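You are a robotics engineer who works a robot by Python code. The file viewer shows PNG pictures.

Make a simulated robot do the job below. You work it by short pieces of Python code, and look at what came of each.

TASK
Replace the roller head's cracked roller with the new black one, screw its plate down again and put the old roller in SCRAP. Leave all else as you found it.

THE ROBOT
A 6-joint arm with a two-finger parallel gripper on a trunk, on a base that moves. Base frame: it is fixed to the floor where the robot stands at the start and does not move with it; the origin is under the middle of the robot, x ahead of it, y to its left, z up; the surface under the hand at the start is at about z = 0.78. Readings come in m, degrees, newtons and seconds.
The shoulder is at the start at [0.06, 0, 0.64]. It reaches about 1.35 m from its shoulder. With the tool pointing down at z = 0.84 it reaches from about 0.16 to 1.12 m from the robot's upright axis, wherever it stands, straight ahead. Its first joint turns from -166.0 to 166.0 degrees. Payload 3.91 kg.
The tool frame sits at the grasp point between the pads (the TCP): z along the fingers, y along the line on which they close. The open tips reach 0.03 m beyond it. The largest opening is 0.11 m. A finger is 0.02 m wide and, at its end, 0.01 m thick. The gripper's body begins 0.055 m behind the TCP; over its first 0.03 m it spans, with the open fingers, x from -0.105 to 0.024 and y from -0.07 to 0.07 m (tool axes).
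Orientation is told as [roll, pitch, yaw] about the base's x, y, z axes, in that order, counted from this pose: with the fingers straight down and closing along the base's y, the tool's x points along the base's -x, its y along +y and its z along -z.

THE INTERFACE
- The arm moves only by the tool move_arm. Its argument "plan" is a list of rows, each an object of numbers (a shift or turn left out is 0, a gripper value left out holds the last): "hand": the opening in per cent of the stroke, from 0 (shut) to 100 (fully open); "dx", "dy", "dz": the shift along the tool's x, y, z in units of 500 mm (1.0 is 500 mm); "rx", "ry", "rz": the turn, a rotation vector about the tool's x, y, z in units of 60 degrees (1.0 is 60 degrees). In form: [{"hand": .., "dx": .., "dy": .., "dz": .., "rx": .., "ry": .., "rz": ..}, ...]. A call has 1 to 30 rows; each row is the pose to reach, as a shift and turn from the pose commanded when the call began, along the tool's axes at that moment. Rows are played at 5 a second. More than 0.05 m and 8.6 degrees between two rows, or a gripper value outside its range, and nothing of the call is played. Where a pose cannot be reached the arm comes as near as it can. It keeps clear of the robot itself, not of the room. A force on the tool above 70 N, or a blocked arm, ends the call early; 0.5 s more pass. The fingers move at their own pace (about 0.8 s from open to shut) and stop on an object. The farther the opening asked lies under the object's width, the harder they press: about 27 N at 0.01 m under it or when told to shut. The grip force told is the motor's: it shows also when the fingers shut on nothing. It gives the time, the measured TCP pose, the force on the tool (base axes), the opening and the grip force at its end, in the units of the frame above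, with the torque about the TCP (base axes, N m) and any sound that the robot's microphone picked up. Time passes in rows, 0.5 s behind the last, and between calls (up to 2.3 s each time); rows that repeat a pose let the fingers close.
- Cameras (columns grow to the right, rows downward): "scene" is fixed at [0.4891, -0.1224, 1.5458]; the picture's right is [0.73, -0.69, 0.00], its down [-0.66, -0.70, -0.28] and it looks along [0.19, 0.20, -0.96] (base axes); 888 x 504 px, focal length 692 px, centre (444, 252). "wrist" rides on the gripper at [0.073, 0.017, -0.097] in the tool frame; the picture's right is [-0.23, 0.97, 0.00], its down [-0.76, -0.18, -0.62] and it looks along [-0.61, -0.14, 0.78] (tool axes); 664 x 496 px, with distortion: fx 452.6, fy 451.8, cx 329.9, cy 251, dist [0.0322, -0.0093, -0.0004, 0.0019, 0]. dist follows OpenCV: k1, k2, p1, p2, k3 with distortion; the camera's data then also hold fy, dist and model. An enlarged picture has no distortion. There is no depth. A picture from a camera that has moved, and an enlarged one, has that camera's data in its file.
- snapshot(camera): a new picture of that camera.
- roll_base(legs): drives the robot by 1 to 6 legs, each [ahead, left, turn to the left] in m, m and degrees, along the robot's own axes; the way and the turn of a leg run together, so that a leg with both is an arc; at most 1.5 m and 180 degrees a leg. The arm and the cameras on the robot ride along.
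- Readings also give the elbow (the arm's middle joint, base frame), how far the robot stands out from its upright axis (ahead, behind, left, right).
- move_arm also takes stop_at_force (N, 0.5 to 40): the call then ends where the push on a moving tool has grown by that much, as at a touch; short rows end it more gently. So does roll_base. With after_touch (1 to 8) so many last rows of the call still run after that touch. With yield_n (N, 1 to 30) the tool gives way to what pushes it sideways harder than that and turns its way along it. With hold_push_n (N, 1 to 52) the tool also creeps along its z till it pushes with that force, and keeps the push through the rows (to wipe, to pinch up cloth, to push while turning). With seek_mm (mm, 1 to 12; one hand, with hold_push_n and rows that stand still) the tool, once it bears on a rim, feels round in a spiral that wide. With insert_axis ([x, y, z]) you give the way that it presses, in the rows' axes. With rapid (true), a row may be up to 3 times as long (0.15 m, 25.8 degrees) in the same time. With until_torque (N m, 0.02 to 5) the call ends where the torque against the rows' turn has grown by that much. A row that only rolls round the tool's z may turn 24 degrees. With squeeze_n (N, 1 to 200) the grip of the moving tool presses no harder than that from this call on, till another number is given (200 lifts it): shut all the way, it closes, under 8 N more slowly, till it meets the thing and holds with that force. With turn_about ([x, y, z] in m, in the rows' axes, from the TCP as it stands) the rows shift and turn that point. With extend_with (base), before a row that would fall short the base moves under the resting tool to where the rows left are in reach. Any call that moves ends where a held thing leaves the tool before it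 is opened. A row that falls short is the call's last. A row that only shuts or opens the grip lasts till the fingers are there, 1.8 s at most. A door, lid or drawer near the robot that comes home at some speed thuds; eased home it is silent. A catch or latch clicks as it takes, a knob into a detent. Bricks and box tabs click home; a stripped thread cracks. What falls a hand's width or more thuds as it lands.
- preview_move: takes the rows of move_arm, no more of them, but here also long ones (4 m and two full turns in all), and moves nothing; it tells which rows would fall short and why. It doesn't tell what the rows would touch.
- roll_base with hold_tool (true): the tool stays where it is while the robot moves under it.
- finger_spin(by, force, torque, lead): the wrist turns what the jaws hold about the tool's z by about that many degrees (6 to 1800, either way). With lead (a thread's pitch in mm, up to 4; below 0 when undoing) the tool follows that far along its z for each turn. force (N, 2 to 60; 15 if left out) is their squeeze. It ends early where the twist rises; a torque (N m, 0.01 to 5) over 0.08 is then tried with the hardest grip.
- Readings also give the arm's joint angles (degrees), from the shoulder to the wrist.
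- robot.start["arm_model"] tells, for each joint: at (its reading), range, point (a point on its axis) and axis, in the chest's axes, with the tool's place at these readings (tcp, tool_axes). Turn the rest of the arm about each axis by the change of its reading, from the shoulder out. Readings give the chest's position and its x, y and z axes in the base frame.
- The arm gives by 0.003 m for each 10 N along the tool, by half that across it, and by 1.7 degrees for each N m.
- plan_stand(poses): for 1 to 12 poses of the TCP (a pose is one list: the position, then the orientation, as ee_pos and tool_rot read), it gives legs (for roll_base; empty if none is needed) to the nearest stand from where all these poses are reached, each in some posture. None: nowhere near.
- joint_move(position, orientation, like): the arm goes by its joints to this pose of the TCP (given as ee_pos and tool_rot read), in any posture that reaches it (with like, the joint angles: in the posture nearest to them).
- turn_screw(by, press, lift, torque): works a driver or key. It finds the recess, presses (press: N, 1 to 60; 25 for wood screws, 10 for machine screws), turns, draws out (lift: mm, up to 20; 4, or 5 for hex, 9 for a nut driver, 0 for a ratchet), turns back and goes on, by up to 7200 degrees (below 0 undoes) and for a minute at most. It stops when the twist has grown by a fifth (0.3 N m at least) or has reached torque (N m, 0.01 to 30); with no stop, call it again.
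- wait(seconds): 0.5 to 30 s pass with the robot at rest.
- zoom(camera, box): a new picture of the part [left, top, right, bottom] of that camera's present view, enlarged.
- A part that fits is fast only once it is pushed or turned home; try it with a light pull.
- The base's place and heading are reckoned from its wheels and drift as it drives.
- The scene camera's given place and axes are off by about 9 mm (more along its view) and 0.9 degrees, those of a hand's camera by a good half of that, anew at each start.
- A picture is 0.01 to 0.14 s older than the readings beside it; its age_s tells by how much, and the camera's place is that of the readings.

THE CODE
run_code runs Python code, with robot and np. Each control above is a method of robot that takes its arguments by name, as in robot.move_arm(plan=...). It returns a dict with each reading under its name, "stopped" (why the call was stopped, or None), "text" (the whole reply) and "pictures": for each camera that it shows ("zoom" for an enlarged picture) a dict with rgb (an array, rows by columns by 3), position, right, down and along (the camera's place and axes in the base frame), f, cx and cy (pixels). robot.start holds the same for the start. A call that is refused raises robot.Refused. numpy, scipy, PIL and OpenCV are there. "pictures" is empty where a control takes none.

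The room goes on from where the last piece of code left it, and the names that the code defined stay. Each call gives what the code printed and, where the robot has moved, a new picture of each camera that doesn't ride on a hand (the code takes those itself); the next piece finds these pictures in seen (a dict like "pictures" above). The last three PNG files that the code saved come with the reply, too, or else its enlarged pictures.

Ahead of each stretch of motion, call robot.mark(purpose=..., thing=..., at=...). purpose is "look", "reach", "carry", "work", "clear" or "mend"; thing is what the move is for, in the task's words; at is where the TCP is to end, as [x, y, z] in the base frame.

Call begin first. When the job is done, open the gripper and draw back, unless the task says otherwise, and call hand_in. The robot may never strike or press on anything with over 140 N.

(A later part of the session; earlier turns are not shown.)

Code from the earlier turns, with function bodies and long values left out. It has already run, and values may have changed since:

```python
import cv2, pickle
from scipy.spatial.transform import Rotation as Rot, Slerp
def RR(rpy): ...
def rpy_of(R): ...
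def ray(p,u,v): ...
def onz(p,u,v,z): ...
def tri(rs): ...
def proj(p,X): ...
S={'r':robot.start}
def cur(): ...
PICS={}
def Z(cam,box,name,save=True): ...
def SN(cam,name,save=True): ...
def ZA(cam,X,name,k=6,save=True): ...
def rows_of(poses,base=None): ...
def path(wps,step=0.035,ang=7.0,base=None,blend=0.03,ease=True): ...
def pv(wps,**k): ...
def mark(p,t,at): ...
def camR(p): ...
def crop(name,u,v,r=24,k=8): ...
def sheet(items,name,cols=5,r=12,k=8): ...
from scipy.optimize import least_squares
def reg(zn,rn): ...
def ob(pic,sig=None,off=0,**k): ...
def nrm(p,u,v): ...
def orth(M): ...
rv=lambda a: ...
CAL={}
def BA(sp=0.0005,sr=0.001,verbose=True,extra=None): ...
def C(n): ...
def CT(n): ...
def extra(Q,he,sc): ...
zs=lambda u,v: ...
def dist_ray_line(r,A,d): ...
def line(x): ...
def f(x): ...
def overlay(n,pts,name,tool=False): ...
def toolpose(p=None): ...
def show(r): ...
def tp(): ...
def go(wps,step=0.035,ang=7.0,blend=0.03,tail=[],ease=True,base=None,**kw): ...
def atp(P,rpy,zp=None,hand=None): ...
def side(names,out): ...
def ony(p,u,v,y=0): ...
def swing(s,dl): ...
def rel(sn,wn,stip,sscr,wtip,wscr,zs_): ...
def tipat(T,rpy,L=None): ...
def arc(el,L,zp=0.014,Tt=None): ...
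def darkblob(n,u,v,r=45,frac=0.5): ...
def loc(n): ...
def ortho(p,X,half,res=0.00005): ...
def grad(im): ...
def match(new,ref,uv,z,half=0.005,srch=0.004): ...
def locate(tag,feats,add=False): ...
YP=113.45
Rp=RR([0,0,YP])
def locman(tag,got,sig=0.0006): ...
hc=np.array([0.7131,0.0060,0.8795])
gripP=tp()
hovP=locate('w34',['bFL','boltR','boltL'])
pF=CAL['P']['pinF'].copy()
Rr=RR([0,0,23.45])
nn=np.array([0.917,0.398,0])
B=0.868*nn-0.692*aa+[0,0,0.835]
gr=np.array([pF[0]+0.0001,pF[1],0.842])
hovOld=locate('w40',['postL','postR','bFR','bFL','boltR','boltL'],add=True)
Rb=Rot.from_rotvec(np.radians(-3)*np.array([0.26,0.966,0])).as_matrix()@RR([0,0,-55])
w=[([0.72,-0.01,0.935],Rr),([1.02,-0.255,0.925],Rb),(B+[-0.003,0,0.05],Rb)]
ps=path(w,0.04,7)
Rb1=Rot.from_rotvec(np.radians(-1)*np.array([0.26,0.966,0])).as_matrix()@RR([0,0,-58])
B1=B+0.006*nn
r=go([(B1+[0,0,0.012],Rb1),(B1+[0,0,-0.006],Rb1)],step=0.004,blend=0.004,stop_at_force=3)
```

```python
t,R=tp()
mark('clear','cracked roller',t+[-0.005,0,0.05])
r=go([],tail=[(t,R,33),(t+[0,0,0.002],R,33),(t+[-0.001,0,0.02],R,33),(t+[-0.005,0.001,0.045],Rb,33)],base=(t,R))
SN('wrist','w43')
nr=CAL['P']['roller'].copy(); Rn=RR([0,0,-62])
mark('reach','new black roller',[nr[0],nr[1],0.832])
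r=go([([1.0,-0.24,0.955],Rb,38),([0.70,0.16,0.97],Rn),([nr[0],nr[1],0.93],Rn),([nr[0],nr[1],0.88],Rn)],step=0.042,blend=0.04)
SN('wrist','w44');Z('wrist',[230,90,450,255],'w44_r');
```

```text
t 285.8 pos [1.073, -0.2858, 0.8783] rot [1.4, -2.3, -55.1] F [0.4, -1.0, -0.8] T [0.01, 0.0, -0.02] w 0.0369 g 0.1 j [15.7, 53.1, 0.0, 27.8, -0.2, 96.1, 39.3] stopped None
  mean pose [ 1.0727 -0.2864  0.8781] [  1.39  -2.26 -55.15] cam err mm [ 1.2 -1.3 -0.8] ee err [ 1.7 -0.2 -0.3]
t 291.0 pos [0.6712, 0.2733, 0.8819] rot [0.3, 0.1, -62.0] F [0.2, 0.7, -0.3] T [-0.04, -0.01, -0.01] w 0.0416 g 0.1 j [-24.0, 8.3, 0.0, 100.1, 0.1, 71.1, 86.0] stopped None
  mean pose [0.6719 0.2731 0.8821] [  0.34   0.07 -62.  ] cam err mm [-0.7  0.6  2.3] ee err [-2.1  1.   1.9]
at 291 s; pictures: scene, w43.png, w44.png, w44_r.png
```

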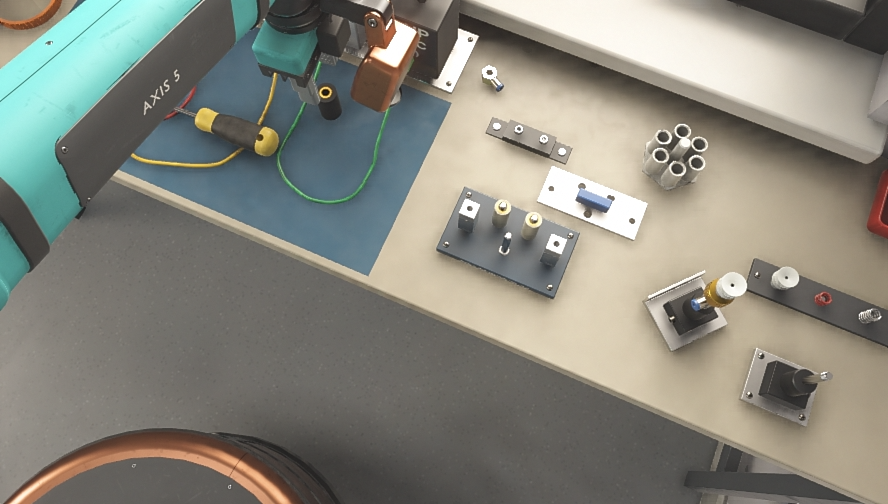

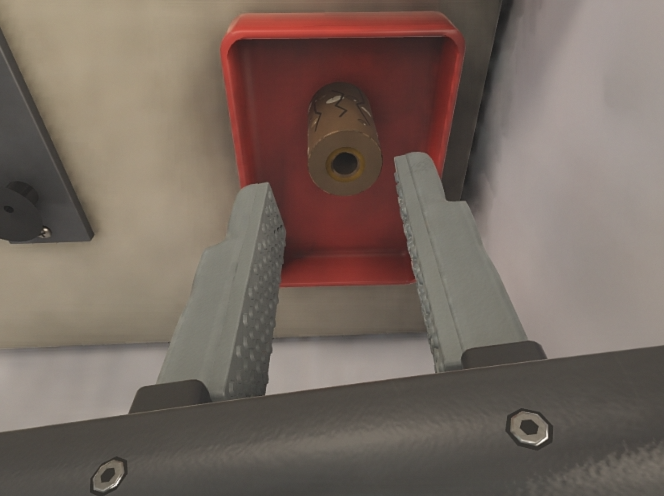

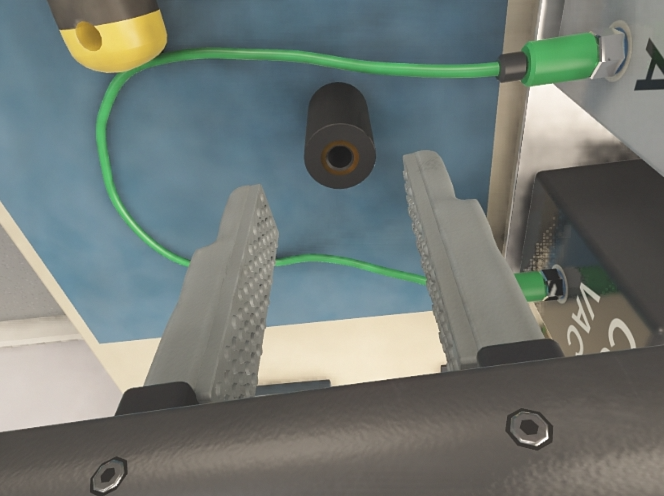

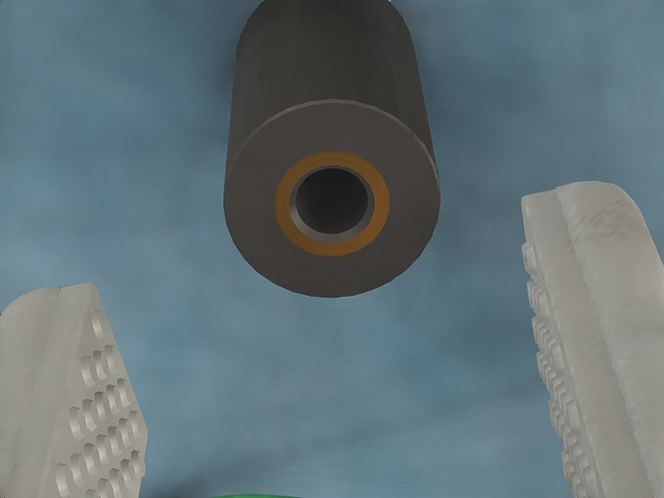

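```python
print('box face n',onz(C('w44'),537,175,0.784)@nn, nr@nn)
t,R=locman('w44',[('w44_r','roller',(332,204))])
gn=np.array([nr[0],nr[1],0.8328])
r=go([(gn+[0,0,0.028],Rn),(gn,Rn)],step=0.012,blend=0.005,base=(t,R),stop_at_force=6)
SN('wrist','w45',False);Z('wrist',[230,120,450,285],'w45_r');side(['w40_r2','w45_r'],'sd')
```

```text
box face n 0.8154915957354444 0.7257825963420058
  located [0.6715 0.2728 0.8822] [  0.33   0.07 -62.01] [-0.1  0.1 -0.6 -0.5  0.1 -0.1  0.2 -0.1]
t 293.5 pos [0.6752, 0.2727, 0.8321] rot [-0.2, -0.1, -62.0] F [-0.4, -0.4, 0.0] T [-0.02, 0.01, 0.02] w 0.0416 g 0.1 j [-24.0, 10.0, 0.0, 103.5, -0.1, 66.5, 86.0] stopped None
  mean pose [0.6742 0.2726 0.8324] [ -0.22  -0.09 -62.01] cam err mm [-0.1  0.2 -0.1] ee err [ 1.9  0.4 -0.7]
at 293 s; pictures: scene, w45_r.png, sd.png
```

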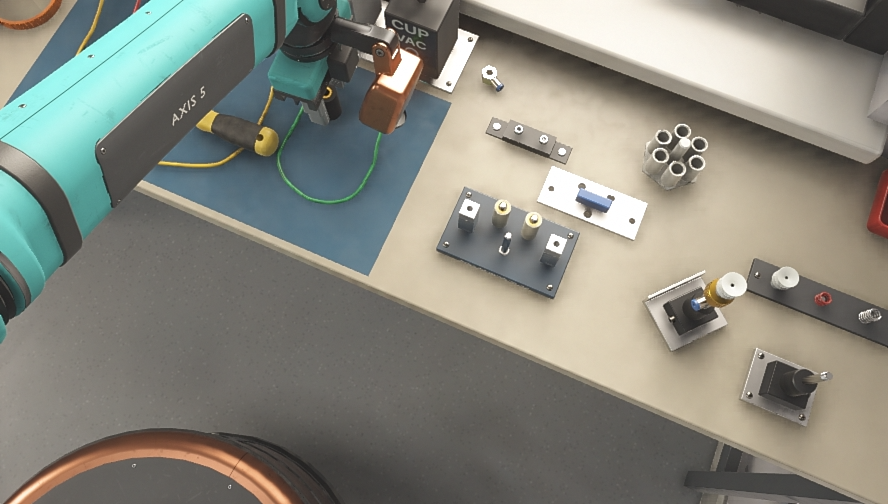

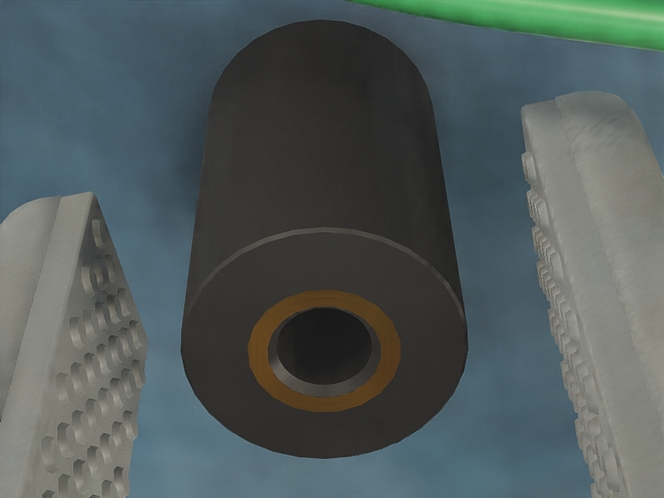

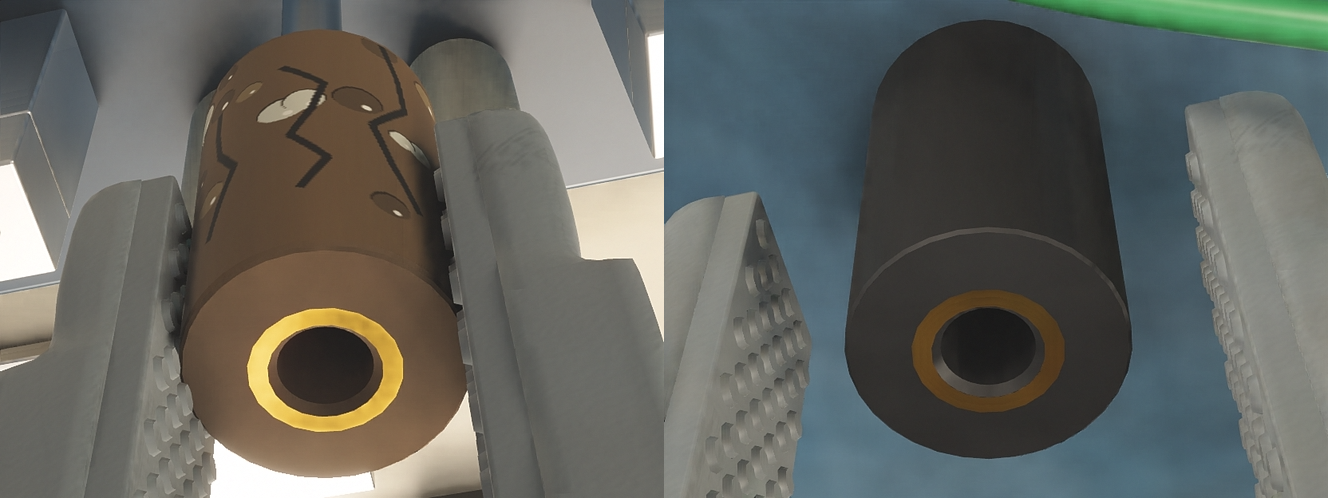

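```python
base=S['cmd']
r=go([],tail=[(base[0],base[1],0)]*3,base=base)
mark('carry','new black roller',gr)
hv=np.array([pF[0],pF[1],0.908])
r=go([(gn+[0,0,0.085],RR([0,0,-55])),(hv+[-0.003,0.02,0.028],Rr),(hv,Rr)],step=0.035,blend=0.025,base=base)
t,R=locate('w46',['postL','postR','bFR','bFL','boltR','boltL']);SN('wrist','w46');Z('wrist',[230,120,450,285],'w46_r',False);side(['w40_r2','w46_r'],'sd')
Z('wrist',[278,70,389,153],'w46_pin',False);SN('scene','s46',False);Z('scene',[435,190,583,274],'s46_pin');print(hovOld[0],rpy_of(hovOld[1]))
```

```text
t 294.6 pos [0.6753, 0.2728, 0.8326] rot [-0.1, -0.1, -62.0] F [-1.1, -0.5, 1.4] T [-0.01, 0.02, -0.01] w 0.0247 g 17.9 j [-24.0, 10.0, 0.0, 103.5, -0.1, 66.5, 86.0] stopped None
   {'mean force': [-0.03, -0.32, 0.68]}
  mean pose [0.6747 0.2721 0.8325] [ -0.09  -0.09 -62.04] cam err mm [ 0.8 -0.8 -0.5] ee err [ 2.   0.5 -0.2]
t 299.1 pos [0.7015, 0.0008, 0.9065] rot [0.2, -0.1, 23.2] F [-0.1, -0.6, -0.4] T [-0.02, 0.01, 0.0] w 0.0247 g 17.9 j [0.0, 5.1, 0.0, 101.4, 0.2, 73.2, -23.3] stopped None
  mean pose [0.7013 0.0005 0.9063] [ 0.24 -0.11 23.23] cam err mm [ 1.3  0.7 -1.8] ee err [ 1.6  1.2 -1.5]
  located [ 0.7004 -0.0005  0.9064] [ 0.17 -0.12 23.21] shift mm [-0.8 -0.6  0.2] [('postL', 0.99, [0.8, -1.1]), ('postR', 0.99, [0.8, -1.2]), ('bFR', 0.99, [-1.1, 3.1]), ('boltR', 0.98, [-3.1, -0.3]), ('boltL', 0.98, [0.3, 0.9])]
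[0.6991 0.0007 0.9078] [-0.2925 -0.1431 23.5116]
at 299 s; pictures: scene, w46.png, sd.png, s46_pin.png
```

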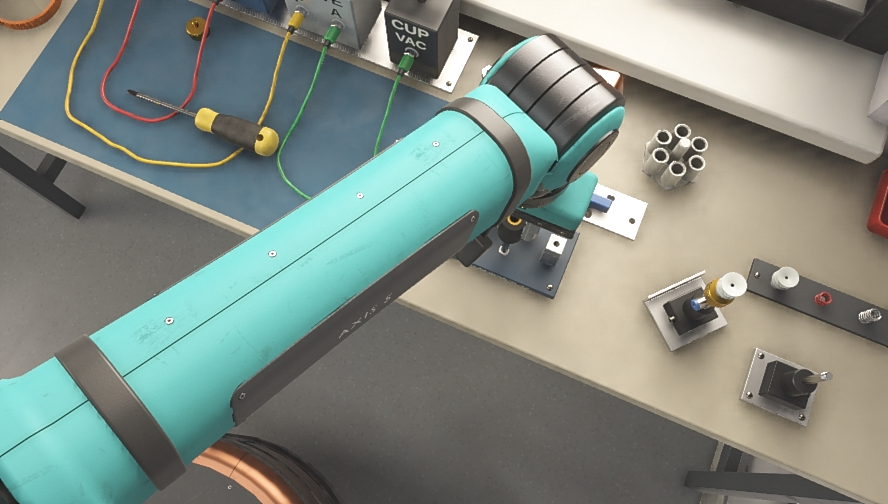

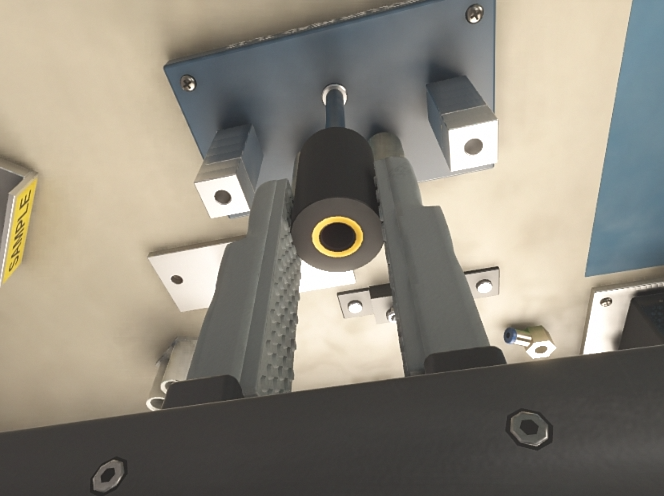

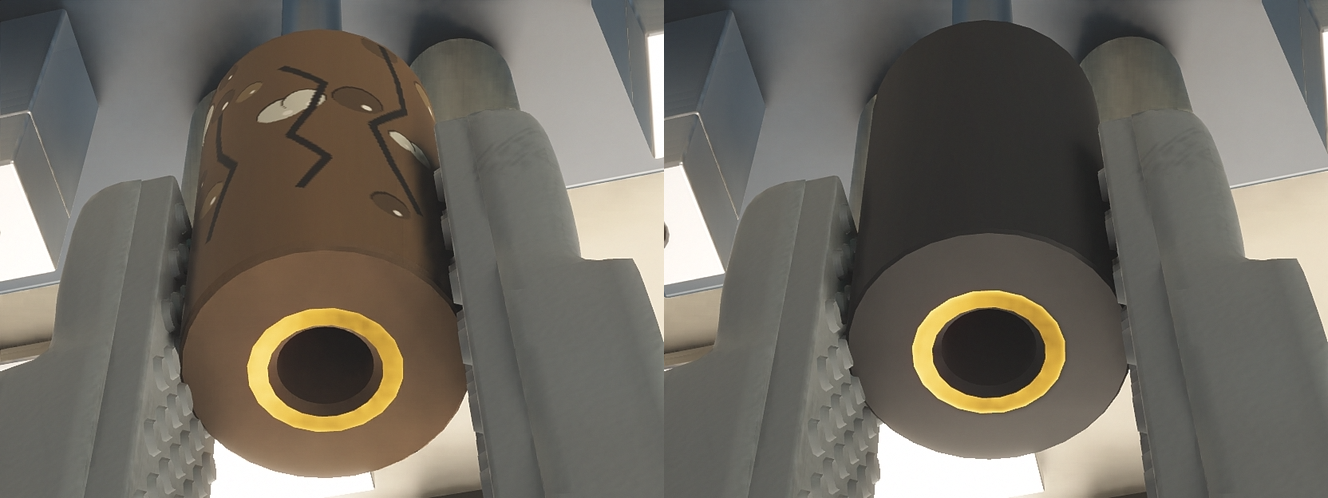

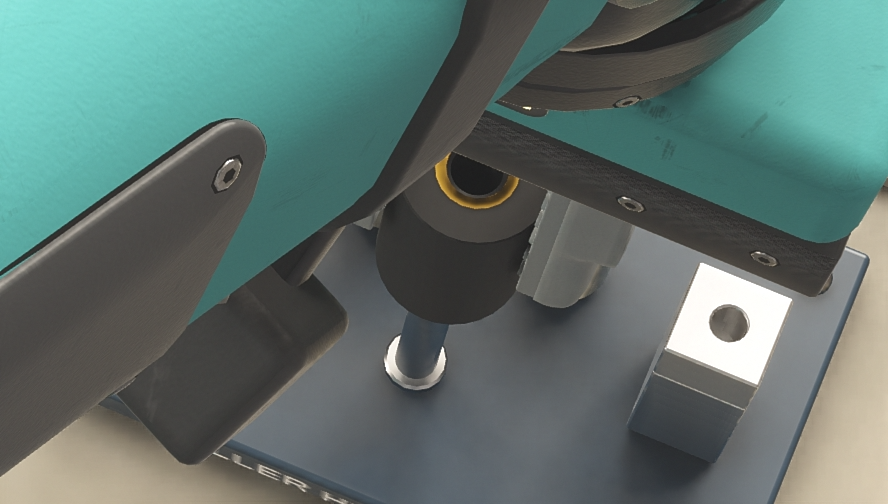

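```python
def circ(p,pts,r,x0):
    f=lambda x:[np.hypot(*(onz(p,u,v,x[2])-x)[:2])-r for u,v in pts]
    s=least_squares(f,x0,x_scale=0.001); return s.x,np.abs(s.fun).max()
def ring(n):
    im=PICS[n]['rgb'].astype(int); m=((im[...,0]>200)&(im[...,1]>150)&(im[...,0]-im[...,2]>70)).astype('u1'); m[:280]=0; m[:,:235]=0;m[:,420:]=0
    c=max(cv2.findContours(m,cv2.RETR_EXTERNAL,cv2.CHAIN_APPROX_NONE)[0],key=len)[:,0]+.5; return c[::4]
for n in ('w40_r2','w46_r'): print(n,circ(CT(n),ring(n),0.00695,[0,0,0.009]))
for n,v,z in (('w40_r2',29.5,0.0525),('w46_r',20,0.054)): print(n,'bottom near edge',onz(CT(n),321,v,z))
print('scene new',onz(C('s46_pin'),476.5,169,t[2]-0.010),'old',onz(C('s40_pin'),467,160,hovOld[0][2]-0.0085))
print('pin by scene',onz(C('s1_head'),438.5,242,pF[2]),pF)
```

```text
w40_r2 (array([-0.0008, -0.0003,  0.0069]), np.float64(0.00010741033334153629))
w46_r (array([-0.0008, -0.0003,  0.0097]), np.float64(0.00012662161084584563))
w40_r2 bottom near edge [0.0117 0.0024 0.0525]
w46_r bottom near edge [0.0122 0.0025 0.054 ]
scene new [ 0.7009 -0.0005  0.8964] old [0.6999 0.0012 0.8993]
pin by scene [ 0.7001 -0.0002  0.8441] [ 0.6999 -0.0004  0.8441]
at 299 s; pictures: none, as the robot has not moved
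```

```python
xy=t+[-0.0010,0.0002,0]
r=go([([xy[0],xy[1],0.903],Rr),([xy[0],xy[1],0.841],Rr)],step=0.004,blend=0.001,base=(t,R),stop_at_force=5)
SN('wrist','w47');Z('wrist',[230,120,450,285],'w47_r',False);side(['w39_r','w47_r'],'sd')
```

```text
t 300.8 pos [0.7007, 0.0004, 0.8936] rot [0.2, -0.1, 23.7] F [1.2, 0.1, -0.3] T [-0.02, -0.05, 0.01] w 0.0247 g 18.1 j [0.1, 5.3, 0.0, 102.5, 0.2, 72.0, -23.9] stopped stopped in row 6: the force on the tool changed by as much as was asked; the commanded pose now lies on the row's line, as far along as the tool got
   {'stopped in row 6': "the force on the tool changed by as much as was asked; the commanded pose now lies on the row's line, as far along as the tool got"}
  mean pose [0.7004 0.0002 0.8943] [ 0.17 -0.19 23.7 ] cam err mm [ 0.7  0.3 53.9] ee err [ 1.3  0.7 52.6]
at 301 s; pictures: scene, w47.png, sd.png
```

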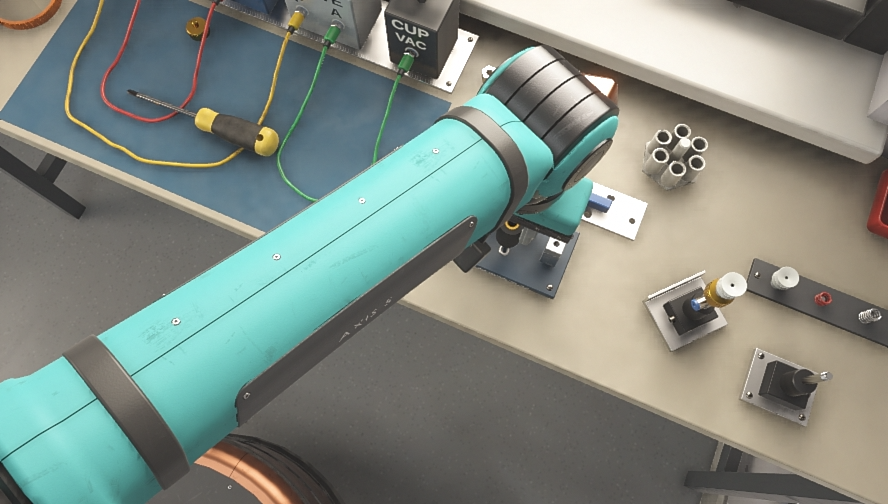

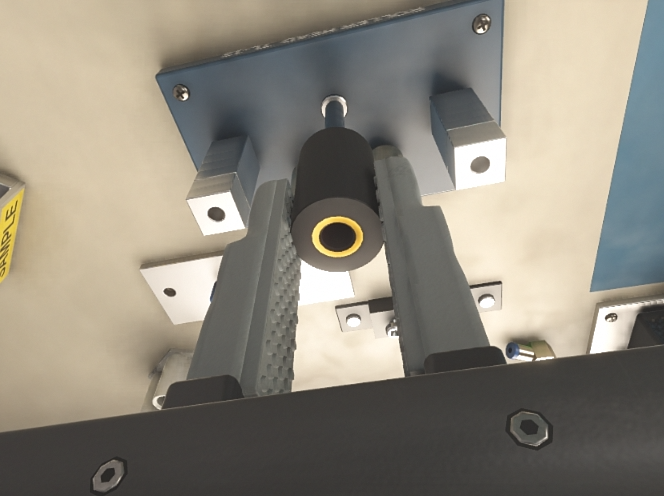

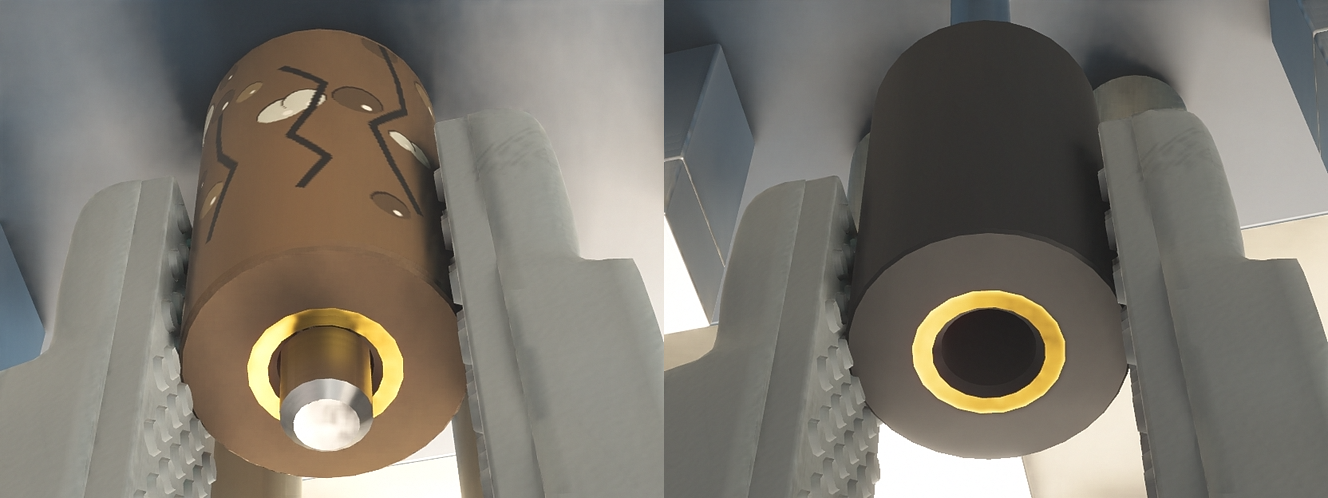

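```python
t,R=locate('w47',['postL','postR','bFR','bFL','boltR','boltL'])
bore=t+R@[-0.0007,-0.0003,0.054]; print(bore,pF)
d=np.clip((np.array([0.7000,-0.0003])-bore[:2]),-0.0007,0.0007); print(d)
r=go([([t[0]+d[0],t[1]+d[1],t[2]-0.004],Rr),([t[0]+d[0],t[1]+d[1],0.841],Rr)],step=0.004,blend=0.001,base=(t,R),stop_at_force=7)
SN('wrist','w48',False);Z('wrist',[230,120,450,285],'w48_r',False);side(['w39_r','w48_r'],'sd')
```

```text
located [ 0.6993 -0.0005  0.8947] [ 0.09 -0.21 23.75] shift mm [-0.8 -0.4 -0.2] [('postL', 1.0, [1.9, -0.1]), ('postR', 0.81, [0.9, -0.9]), ('bFR', 0.99, [-0.3, 2.9]), ('bFL', 0.98, [-2.3, -2.0]), ('boltR', 0.98, [-3.0, -0.1]), ('boltL', 0.97, [0.5, 1.4])]
[ 0.7002 -0.0003  0.8407] [ 0.6999 -0.0004  0.8441]
[-0.0002  0.    ]
t 304.6 pos [0.701, -0.0008, 0.8453] rot [-0.2, 0.1, 23.2] F [1.2, -0.4, 1.4] T [-0.01, -0.12, -0.01] w 0.0247 g 18.7 j [-0.1, 6.6, 0.0, 106.3, -0.2, 66.9, -23.1] stopped stopped in row 15: the force on the tool changed by as much as was asked; the commanded pose now lies on the row's line, as far along as the tool got
   {'stopped in row 15': "the force on the tool changed by as much as was asked; the commanded pose now lies on the row's line, as far along as the tool got"}
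  mean pose [ 0.7005 -0.0006  0.8454] [-0.17  0.06 23.13] cam err mm [0.8 0.1 4.4] ee err [ 1.9 -0.3  4.3]
at 305 s; pictures: scene, sd.png
```

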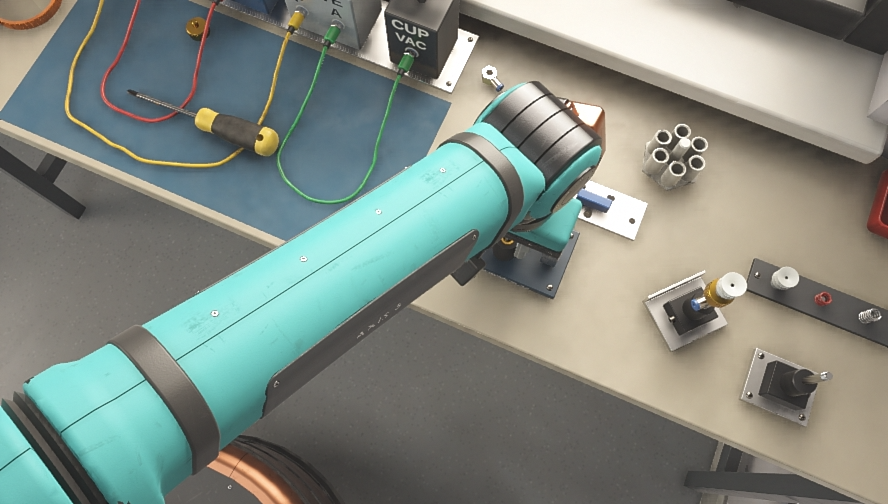

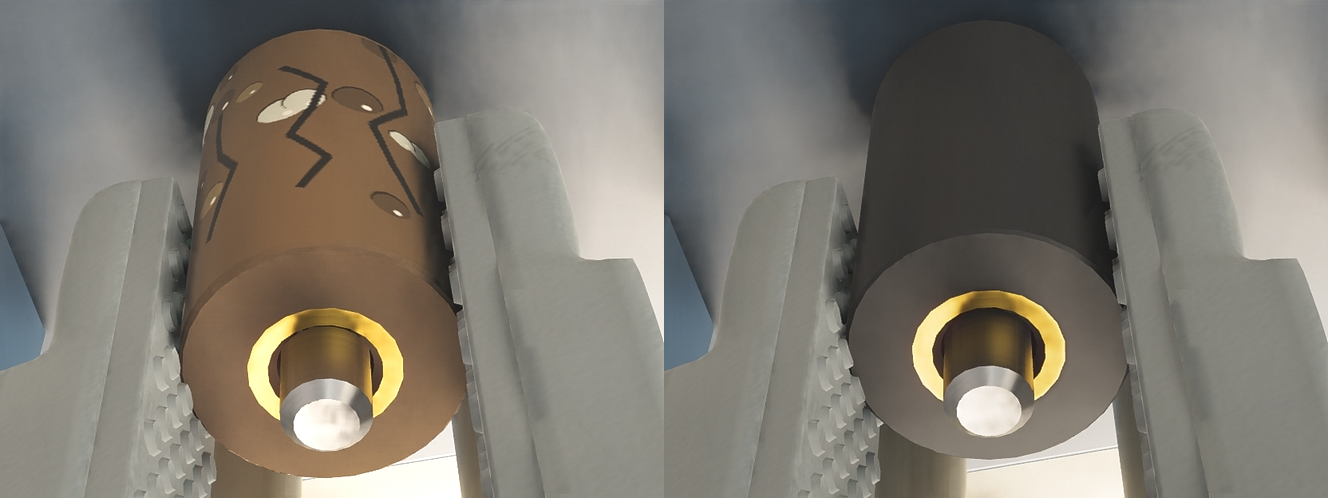

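```python
t,R=tp()
mark('clear','new black roller',t+[0,0,0.05])
r=go([],tail=[(t,R,33),(t+[0,0,0.003],R,33),(t+[0,0,0.025],R,33),(t+[0,0,0.047],R,33)],base=(t,R),squeeze_n=200)
SN('wrist','w49')
gp=np.array([0.8155,-0.0279,0.8204]); Rp2=RR([0,0,113.2])
mark('reach','plate',gp)
r=go([(t+[0.015,0,0.07],RR([0,0,35]),25),(gp+[0,0,0.085],Rp2),(gp+[0,0,0.024],Rp2)],ang=8,blend=0.02)
SN('wrist','w50');Z('wrist',[230,90,450,255],'w50_h');
```

```text
t 306.1 pos [0.6992, 0.0004, 0.8916] rot [-0.3, 0.6, 23.2] F [-0.4, 0.0, 0.6] T [0.0, 0.01, -0.02] w 0.0369 g 0.0 j [-0.2, 5.4, 0.0, 102.7, -0.6, 72.1, -22.8] stopped None
  mean pose [0.6993 0.0005 0.8916] [-0.31  0.58 23.22] cam err mm [-1.1  1.1 -0.7] ee err [-1.3  1.  -0.8]
t 309.4 pos [0.8152, -0.0279, 0.8463] rot [0.1, -0.2, 113.1] F [-0.3, 0.3, 0.3] T [-0.01, 0.02, 0.0] w 0.0277 g 0.1 j [2.2, 17.2, 0.0, 92.1, 0.2, 70.4, -115.5] stopped None
  mean pose [ 0.8154 -0.0273  0.8454] [  0.03  -0.22 113.11] cam err mm [0.1 1.2 0.1] ee err [-0.3  0.   1.9]
at 309 s; pictures: scene, w49.png, w50.png, w50_h.png
```

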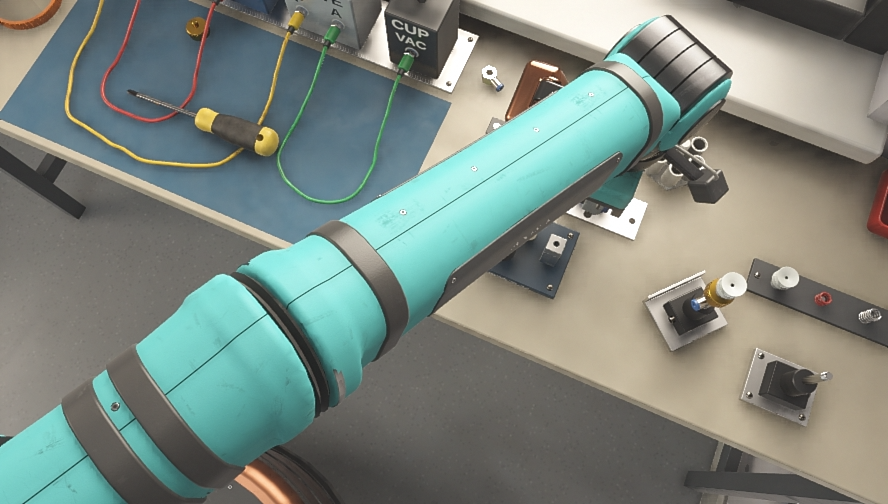

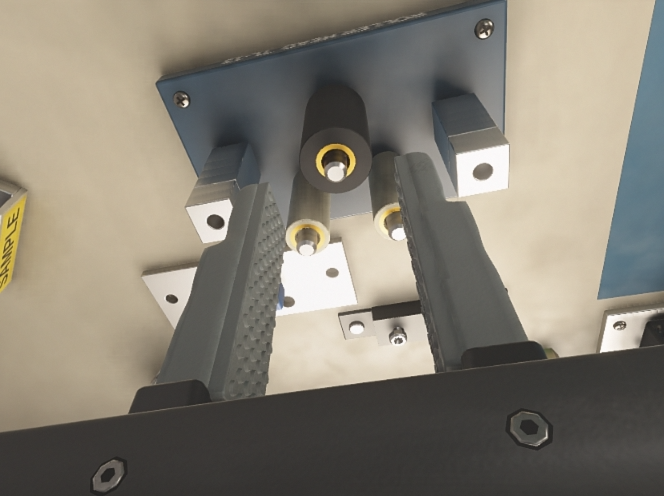

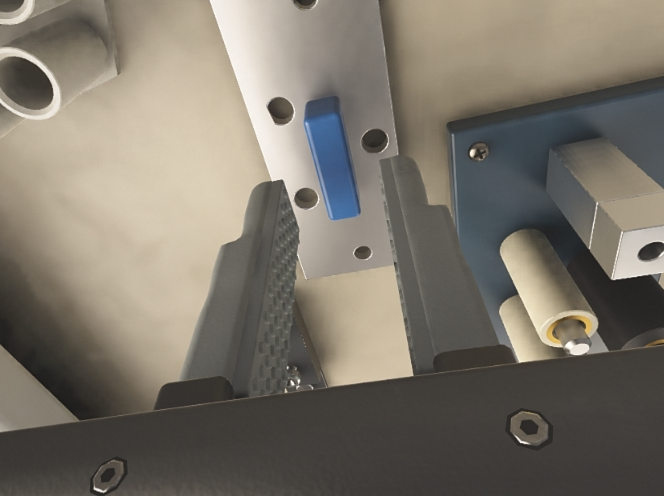

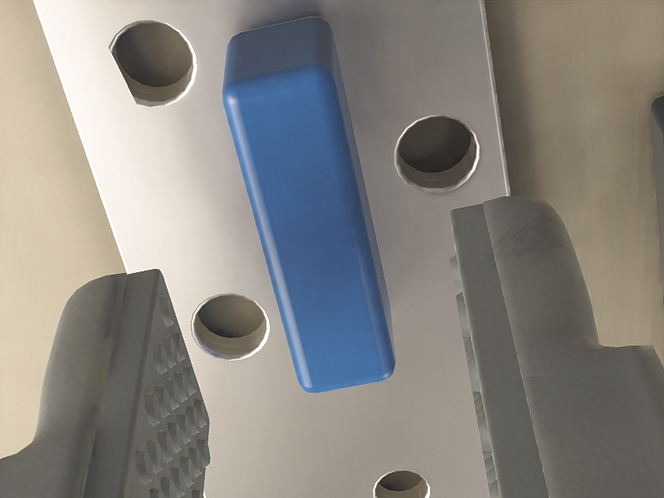

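```python
t,R=loc('w50')
H=np.array([onz(C('w50_h'),*a,0.7835) for a in [(153,63),(437.5,153.5),(231,326.5)]]); H0=np.array([[0.734,-0.0046],[0.6996,0.0001],[0.7198,0.0284]])
def rigid(A,Bm):
    a=A-A.mean(0);b=Bm-Bm.mean(0); th=np.arctan2((a[:,0]*b[:,1]-a[:,1]*b[:,0]).sum(),(a*b).sum()); return np.degrees(th),Bm.mean(0)-A.mean(0),np.sqrt((b*b).sum()/(a*a).sum())
th,d,sc=rigid(H0,H[:,:2]);print(th,d,sc)
gp=np.array([0.7131+d[0],0.0058+d[1],0.8205]);print(gp); Rp2=RR([0,0,YP+th])
r=go([(gp,Rp2)],step=0.008,base=(t,R),tail=[(gp,Rp2,0)]*3)
mark('carry','plate',hc)
r=go([(gp+[0,0,0.085],Rp2),(hc+[0.002,0,0.032],Rp),(hc+[0,0,0.0135],Rp)],step=0.03,blend=0.015,base=S['cmd'])
t,R=locate('w51',['bFL','boltR','boltL']);SN('wrist','w51');Z('wrist',[200,0,480,210],'w51_h',False);side(['w34_h','w51_h'],'sd');SN('scene','s51',False);Z('scene',[480,195,628,279],'s51_h',False);side(['s34_h','s51_h'],'sd2');print(hovP[0],rpy_of(hovP[1]))
```

```text
-0.20975560781980274 [ 0.1033 -0.0331] 1.0035108267051673
[ 0.8164 -0.0273  0.8205]
t 312.1 pos [0.8175, -0.0283, 0.8215] rot [-0.1, 0.2, 113.7] F [0.6, -0.1, 0.8] T [-0.03, 0.0, -0.01] w 0.0112 g 26.4 j [2.1, 18.0, 0.0, 93.7, -0.1, 67.9, -115.8] stopped None
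   {'mean force': [-0.17, -0.15, -0.17]}
  mean pose [ 0.8175 -0.0287  0.8216] [ -0.08   0.17 113.71] cam err mm [ 1.1 -1.7  1.1] ee err [ 1.1 -1.   1. ]
t 314.5 pos [0.7136, 0.0046, 0.8931] rot [-0.1, 0.2, 113.7] F [-0.5, 0.0, -1.4] T [-0.05, 0.02, 0.02] w 0.0112 g 27.1 j [-0.5, 6.5, 0.0, 101.2, -0.1, 71.9, -113.2] stopped None
  mean pose [0.7132 0.0047 0.8926] [ -0.09   0.17 113.71] cam err mm [-0.2 -1.2 -0.9] ee err [ 0.5 -1.4  0.1]
  located [0.7131 0.0037 0.8942] [ -0.08   0.15 113.65] shift mm [ 0.2 -1.1  2. ] [('bFL', 0.69, [0.4, 0.5]), ('boltR', 0.89, [0.2, -1.5]), ('boltL', 0.85, [-0.6, 1.0])]
[0.7134 0.0047 0.8932] [  0.4083   0.2311 113.7238]
at 314 s; pictures: scene, w51.png, sd.png, sd2.png
```

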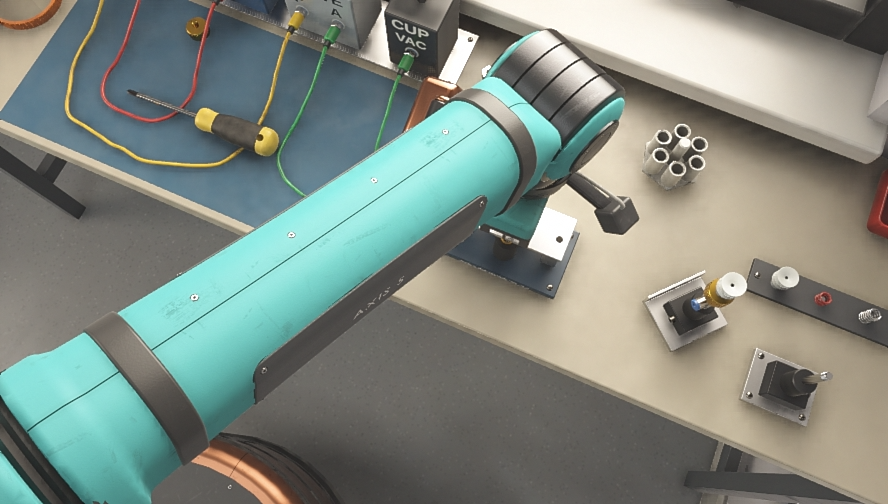

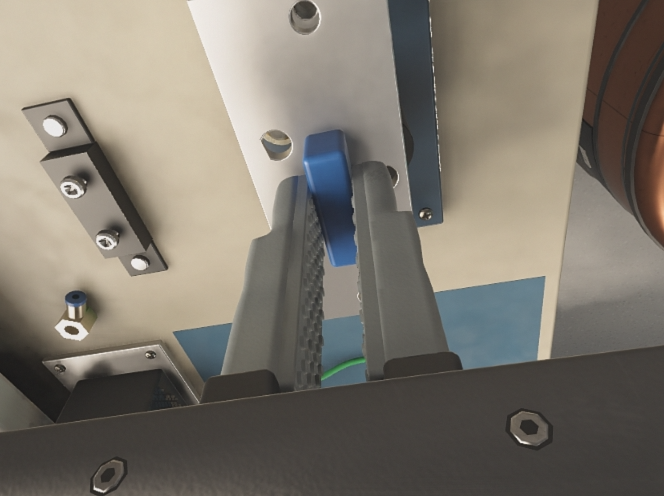

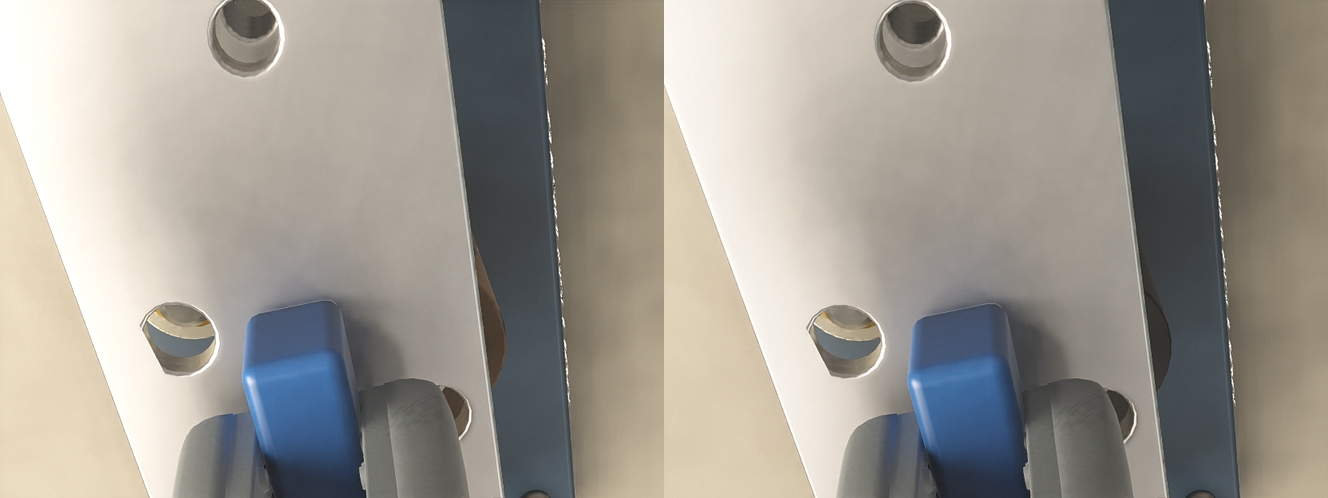

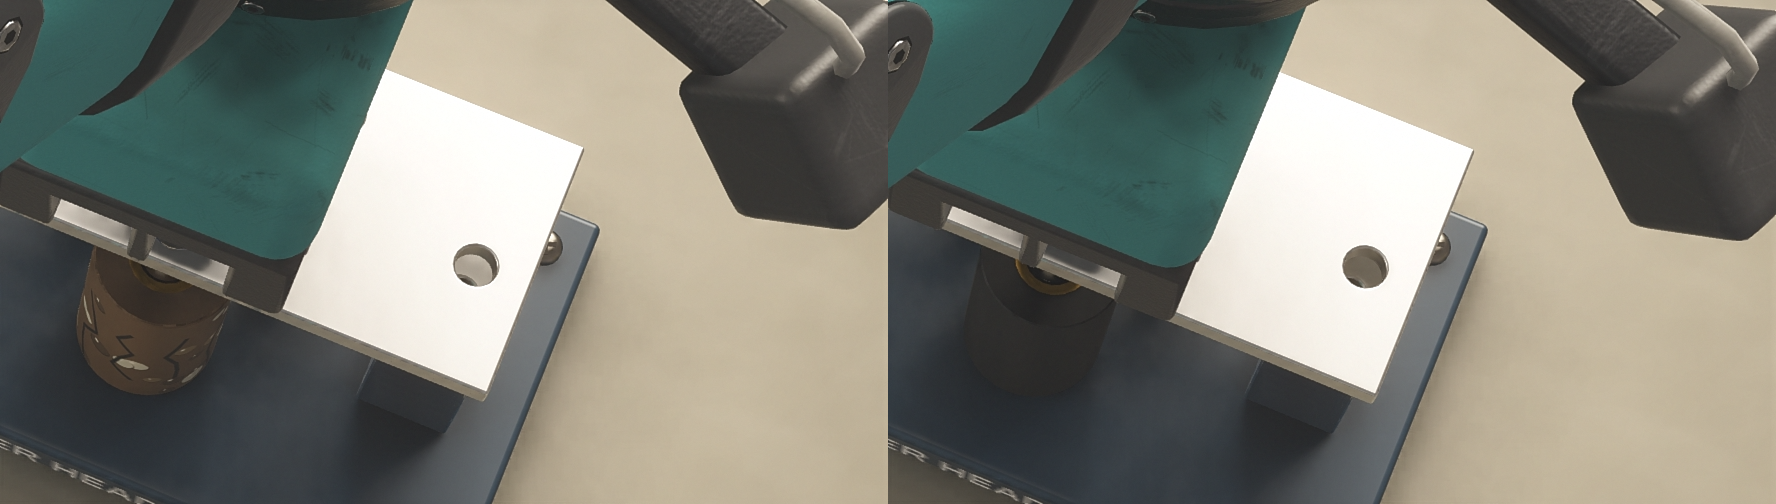

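```python
r=go([(t+[0,0.0003,-0.016],R)],step=0.0025,base=(t,R),stop_at_force=6)
SN('wrist','w52',False);Z('wrist',[200,90,480,300],'w52_h',False);side(['w33_h','w52_h'],'sd');print(gripP[0])
```

```text
t 316.4 pos [0.7134, 0.0056, 0.8839] rot [-0.1, 0.1, 113.7] F [0.7, 1.4, -2.1] T [0.04, -0.03, -0.03] w 0.0112 g 26.9 j [-0.5, 6.7, 0.0, 101.9, -0.1, 70.9, -113.2] stopped stopped in row 7: the force on the tool changed by as much as was asked; the commanded pose now lies on the row's line, as far along as the tool got
   {'stopped in row 7': "the force on the tool changed by as much as was asked; the commanded pose now lies on the row's line, as far along as the tool got"}
  mean pose [0.7135 0.0051 0.8836] [ -0.14   0.14 113.64] cam err mm [0.4 0.6 5.2] ee err [0.3 1.6 5.7]
[0.7131 0.0062 0.8808]
at 316 s; pictures: scene, sd.png
```

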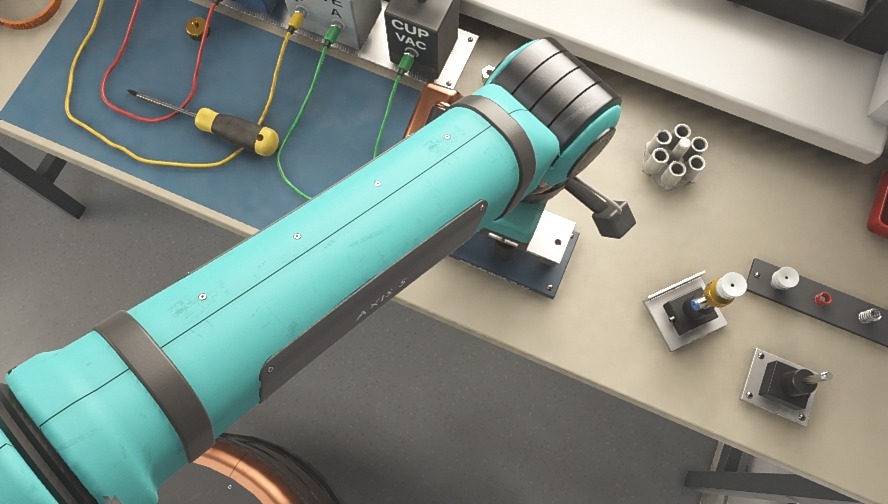

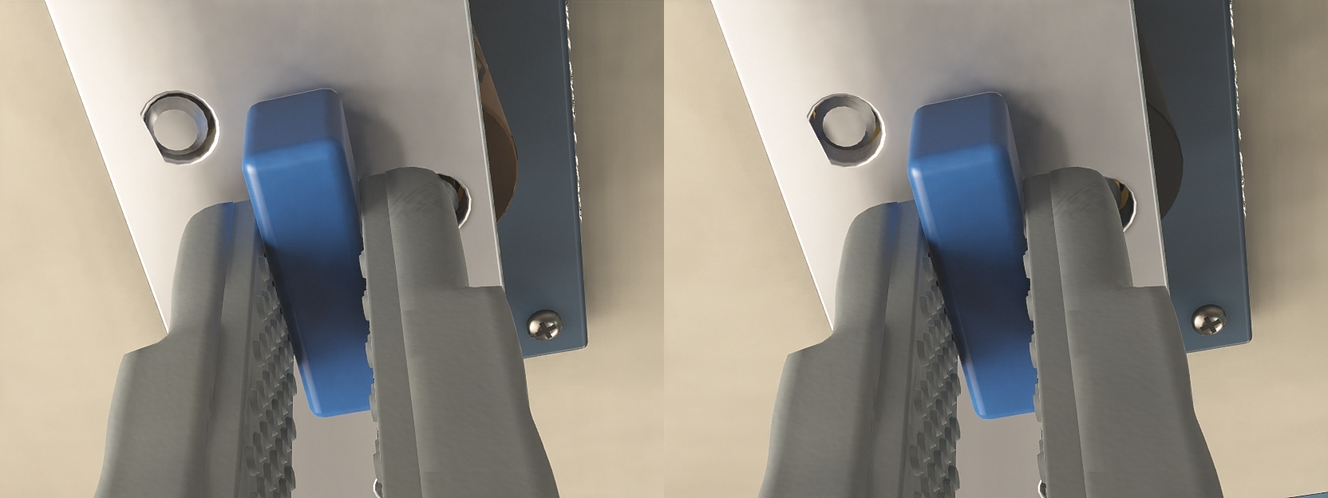

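```python
t,R=tp()
r=go([(t+[-0.0001,0.0003,-0.006],R)],step=0.0015,base=(t,R),stop_at_force=10)
SN('wrist','w53',False);Z('wrist',[200,90,480,300],'w53_h',False);side(['w33_h','w53_h'],'sd');SN('scene','s53',False);Z('scene',[430,175,590,300],'s53_head',False);side(['s29_head','s53_head'],'sd2')
```

```text
t 318.0 pos [0.7131, 0.0062, 0.8801] rot [-0.2, 0.3, 113.6] F [1.0, 0.9, 4.6] T [0.11, 0.03, -0.04] w 0.0112 g 26.9 j [-0.5, 6.8, 0.0, 102.2, -0.1, 70.5, -113.1] stopped None
  mean pose [0.7132 0.0064 0.88  ] [ -0.2    0.22 113.58] cam err mm [0.  1.2 2.4] ee err [-0.3  0.8  2.5]
at 318 s; pictures: scene, sd.png, sd2.png
```

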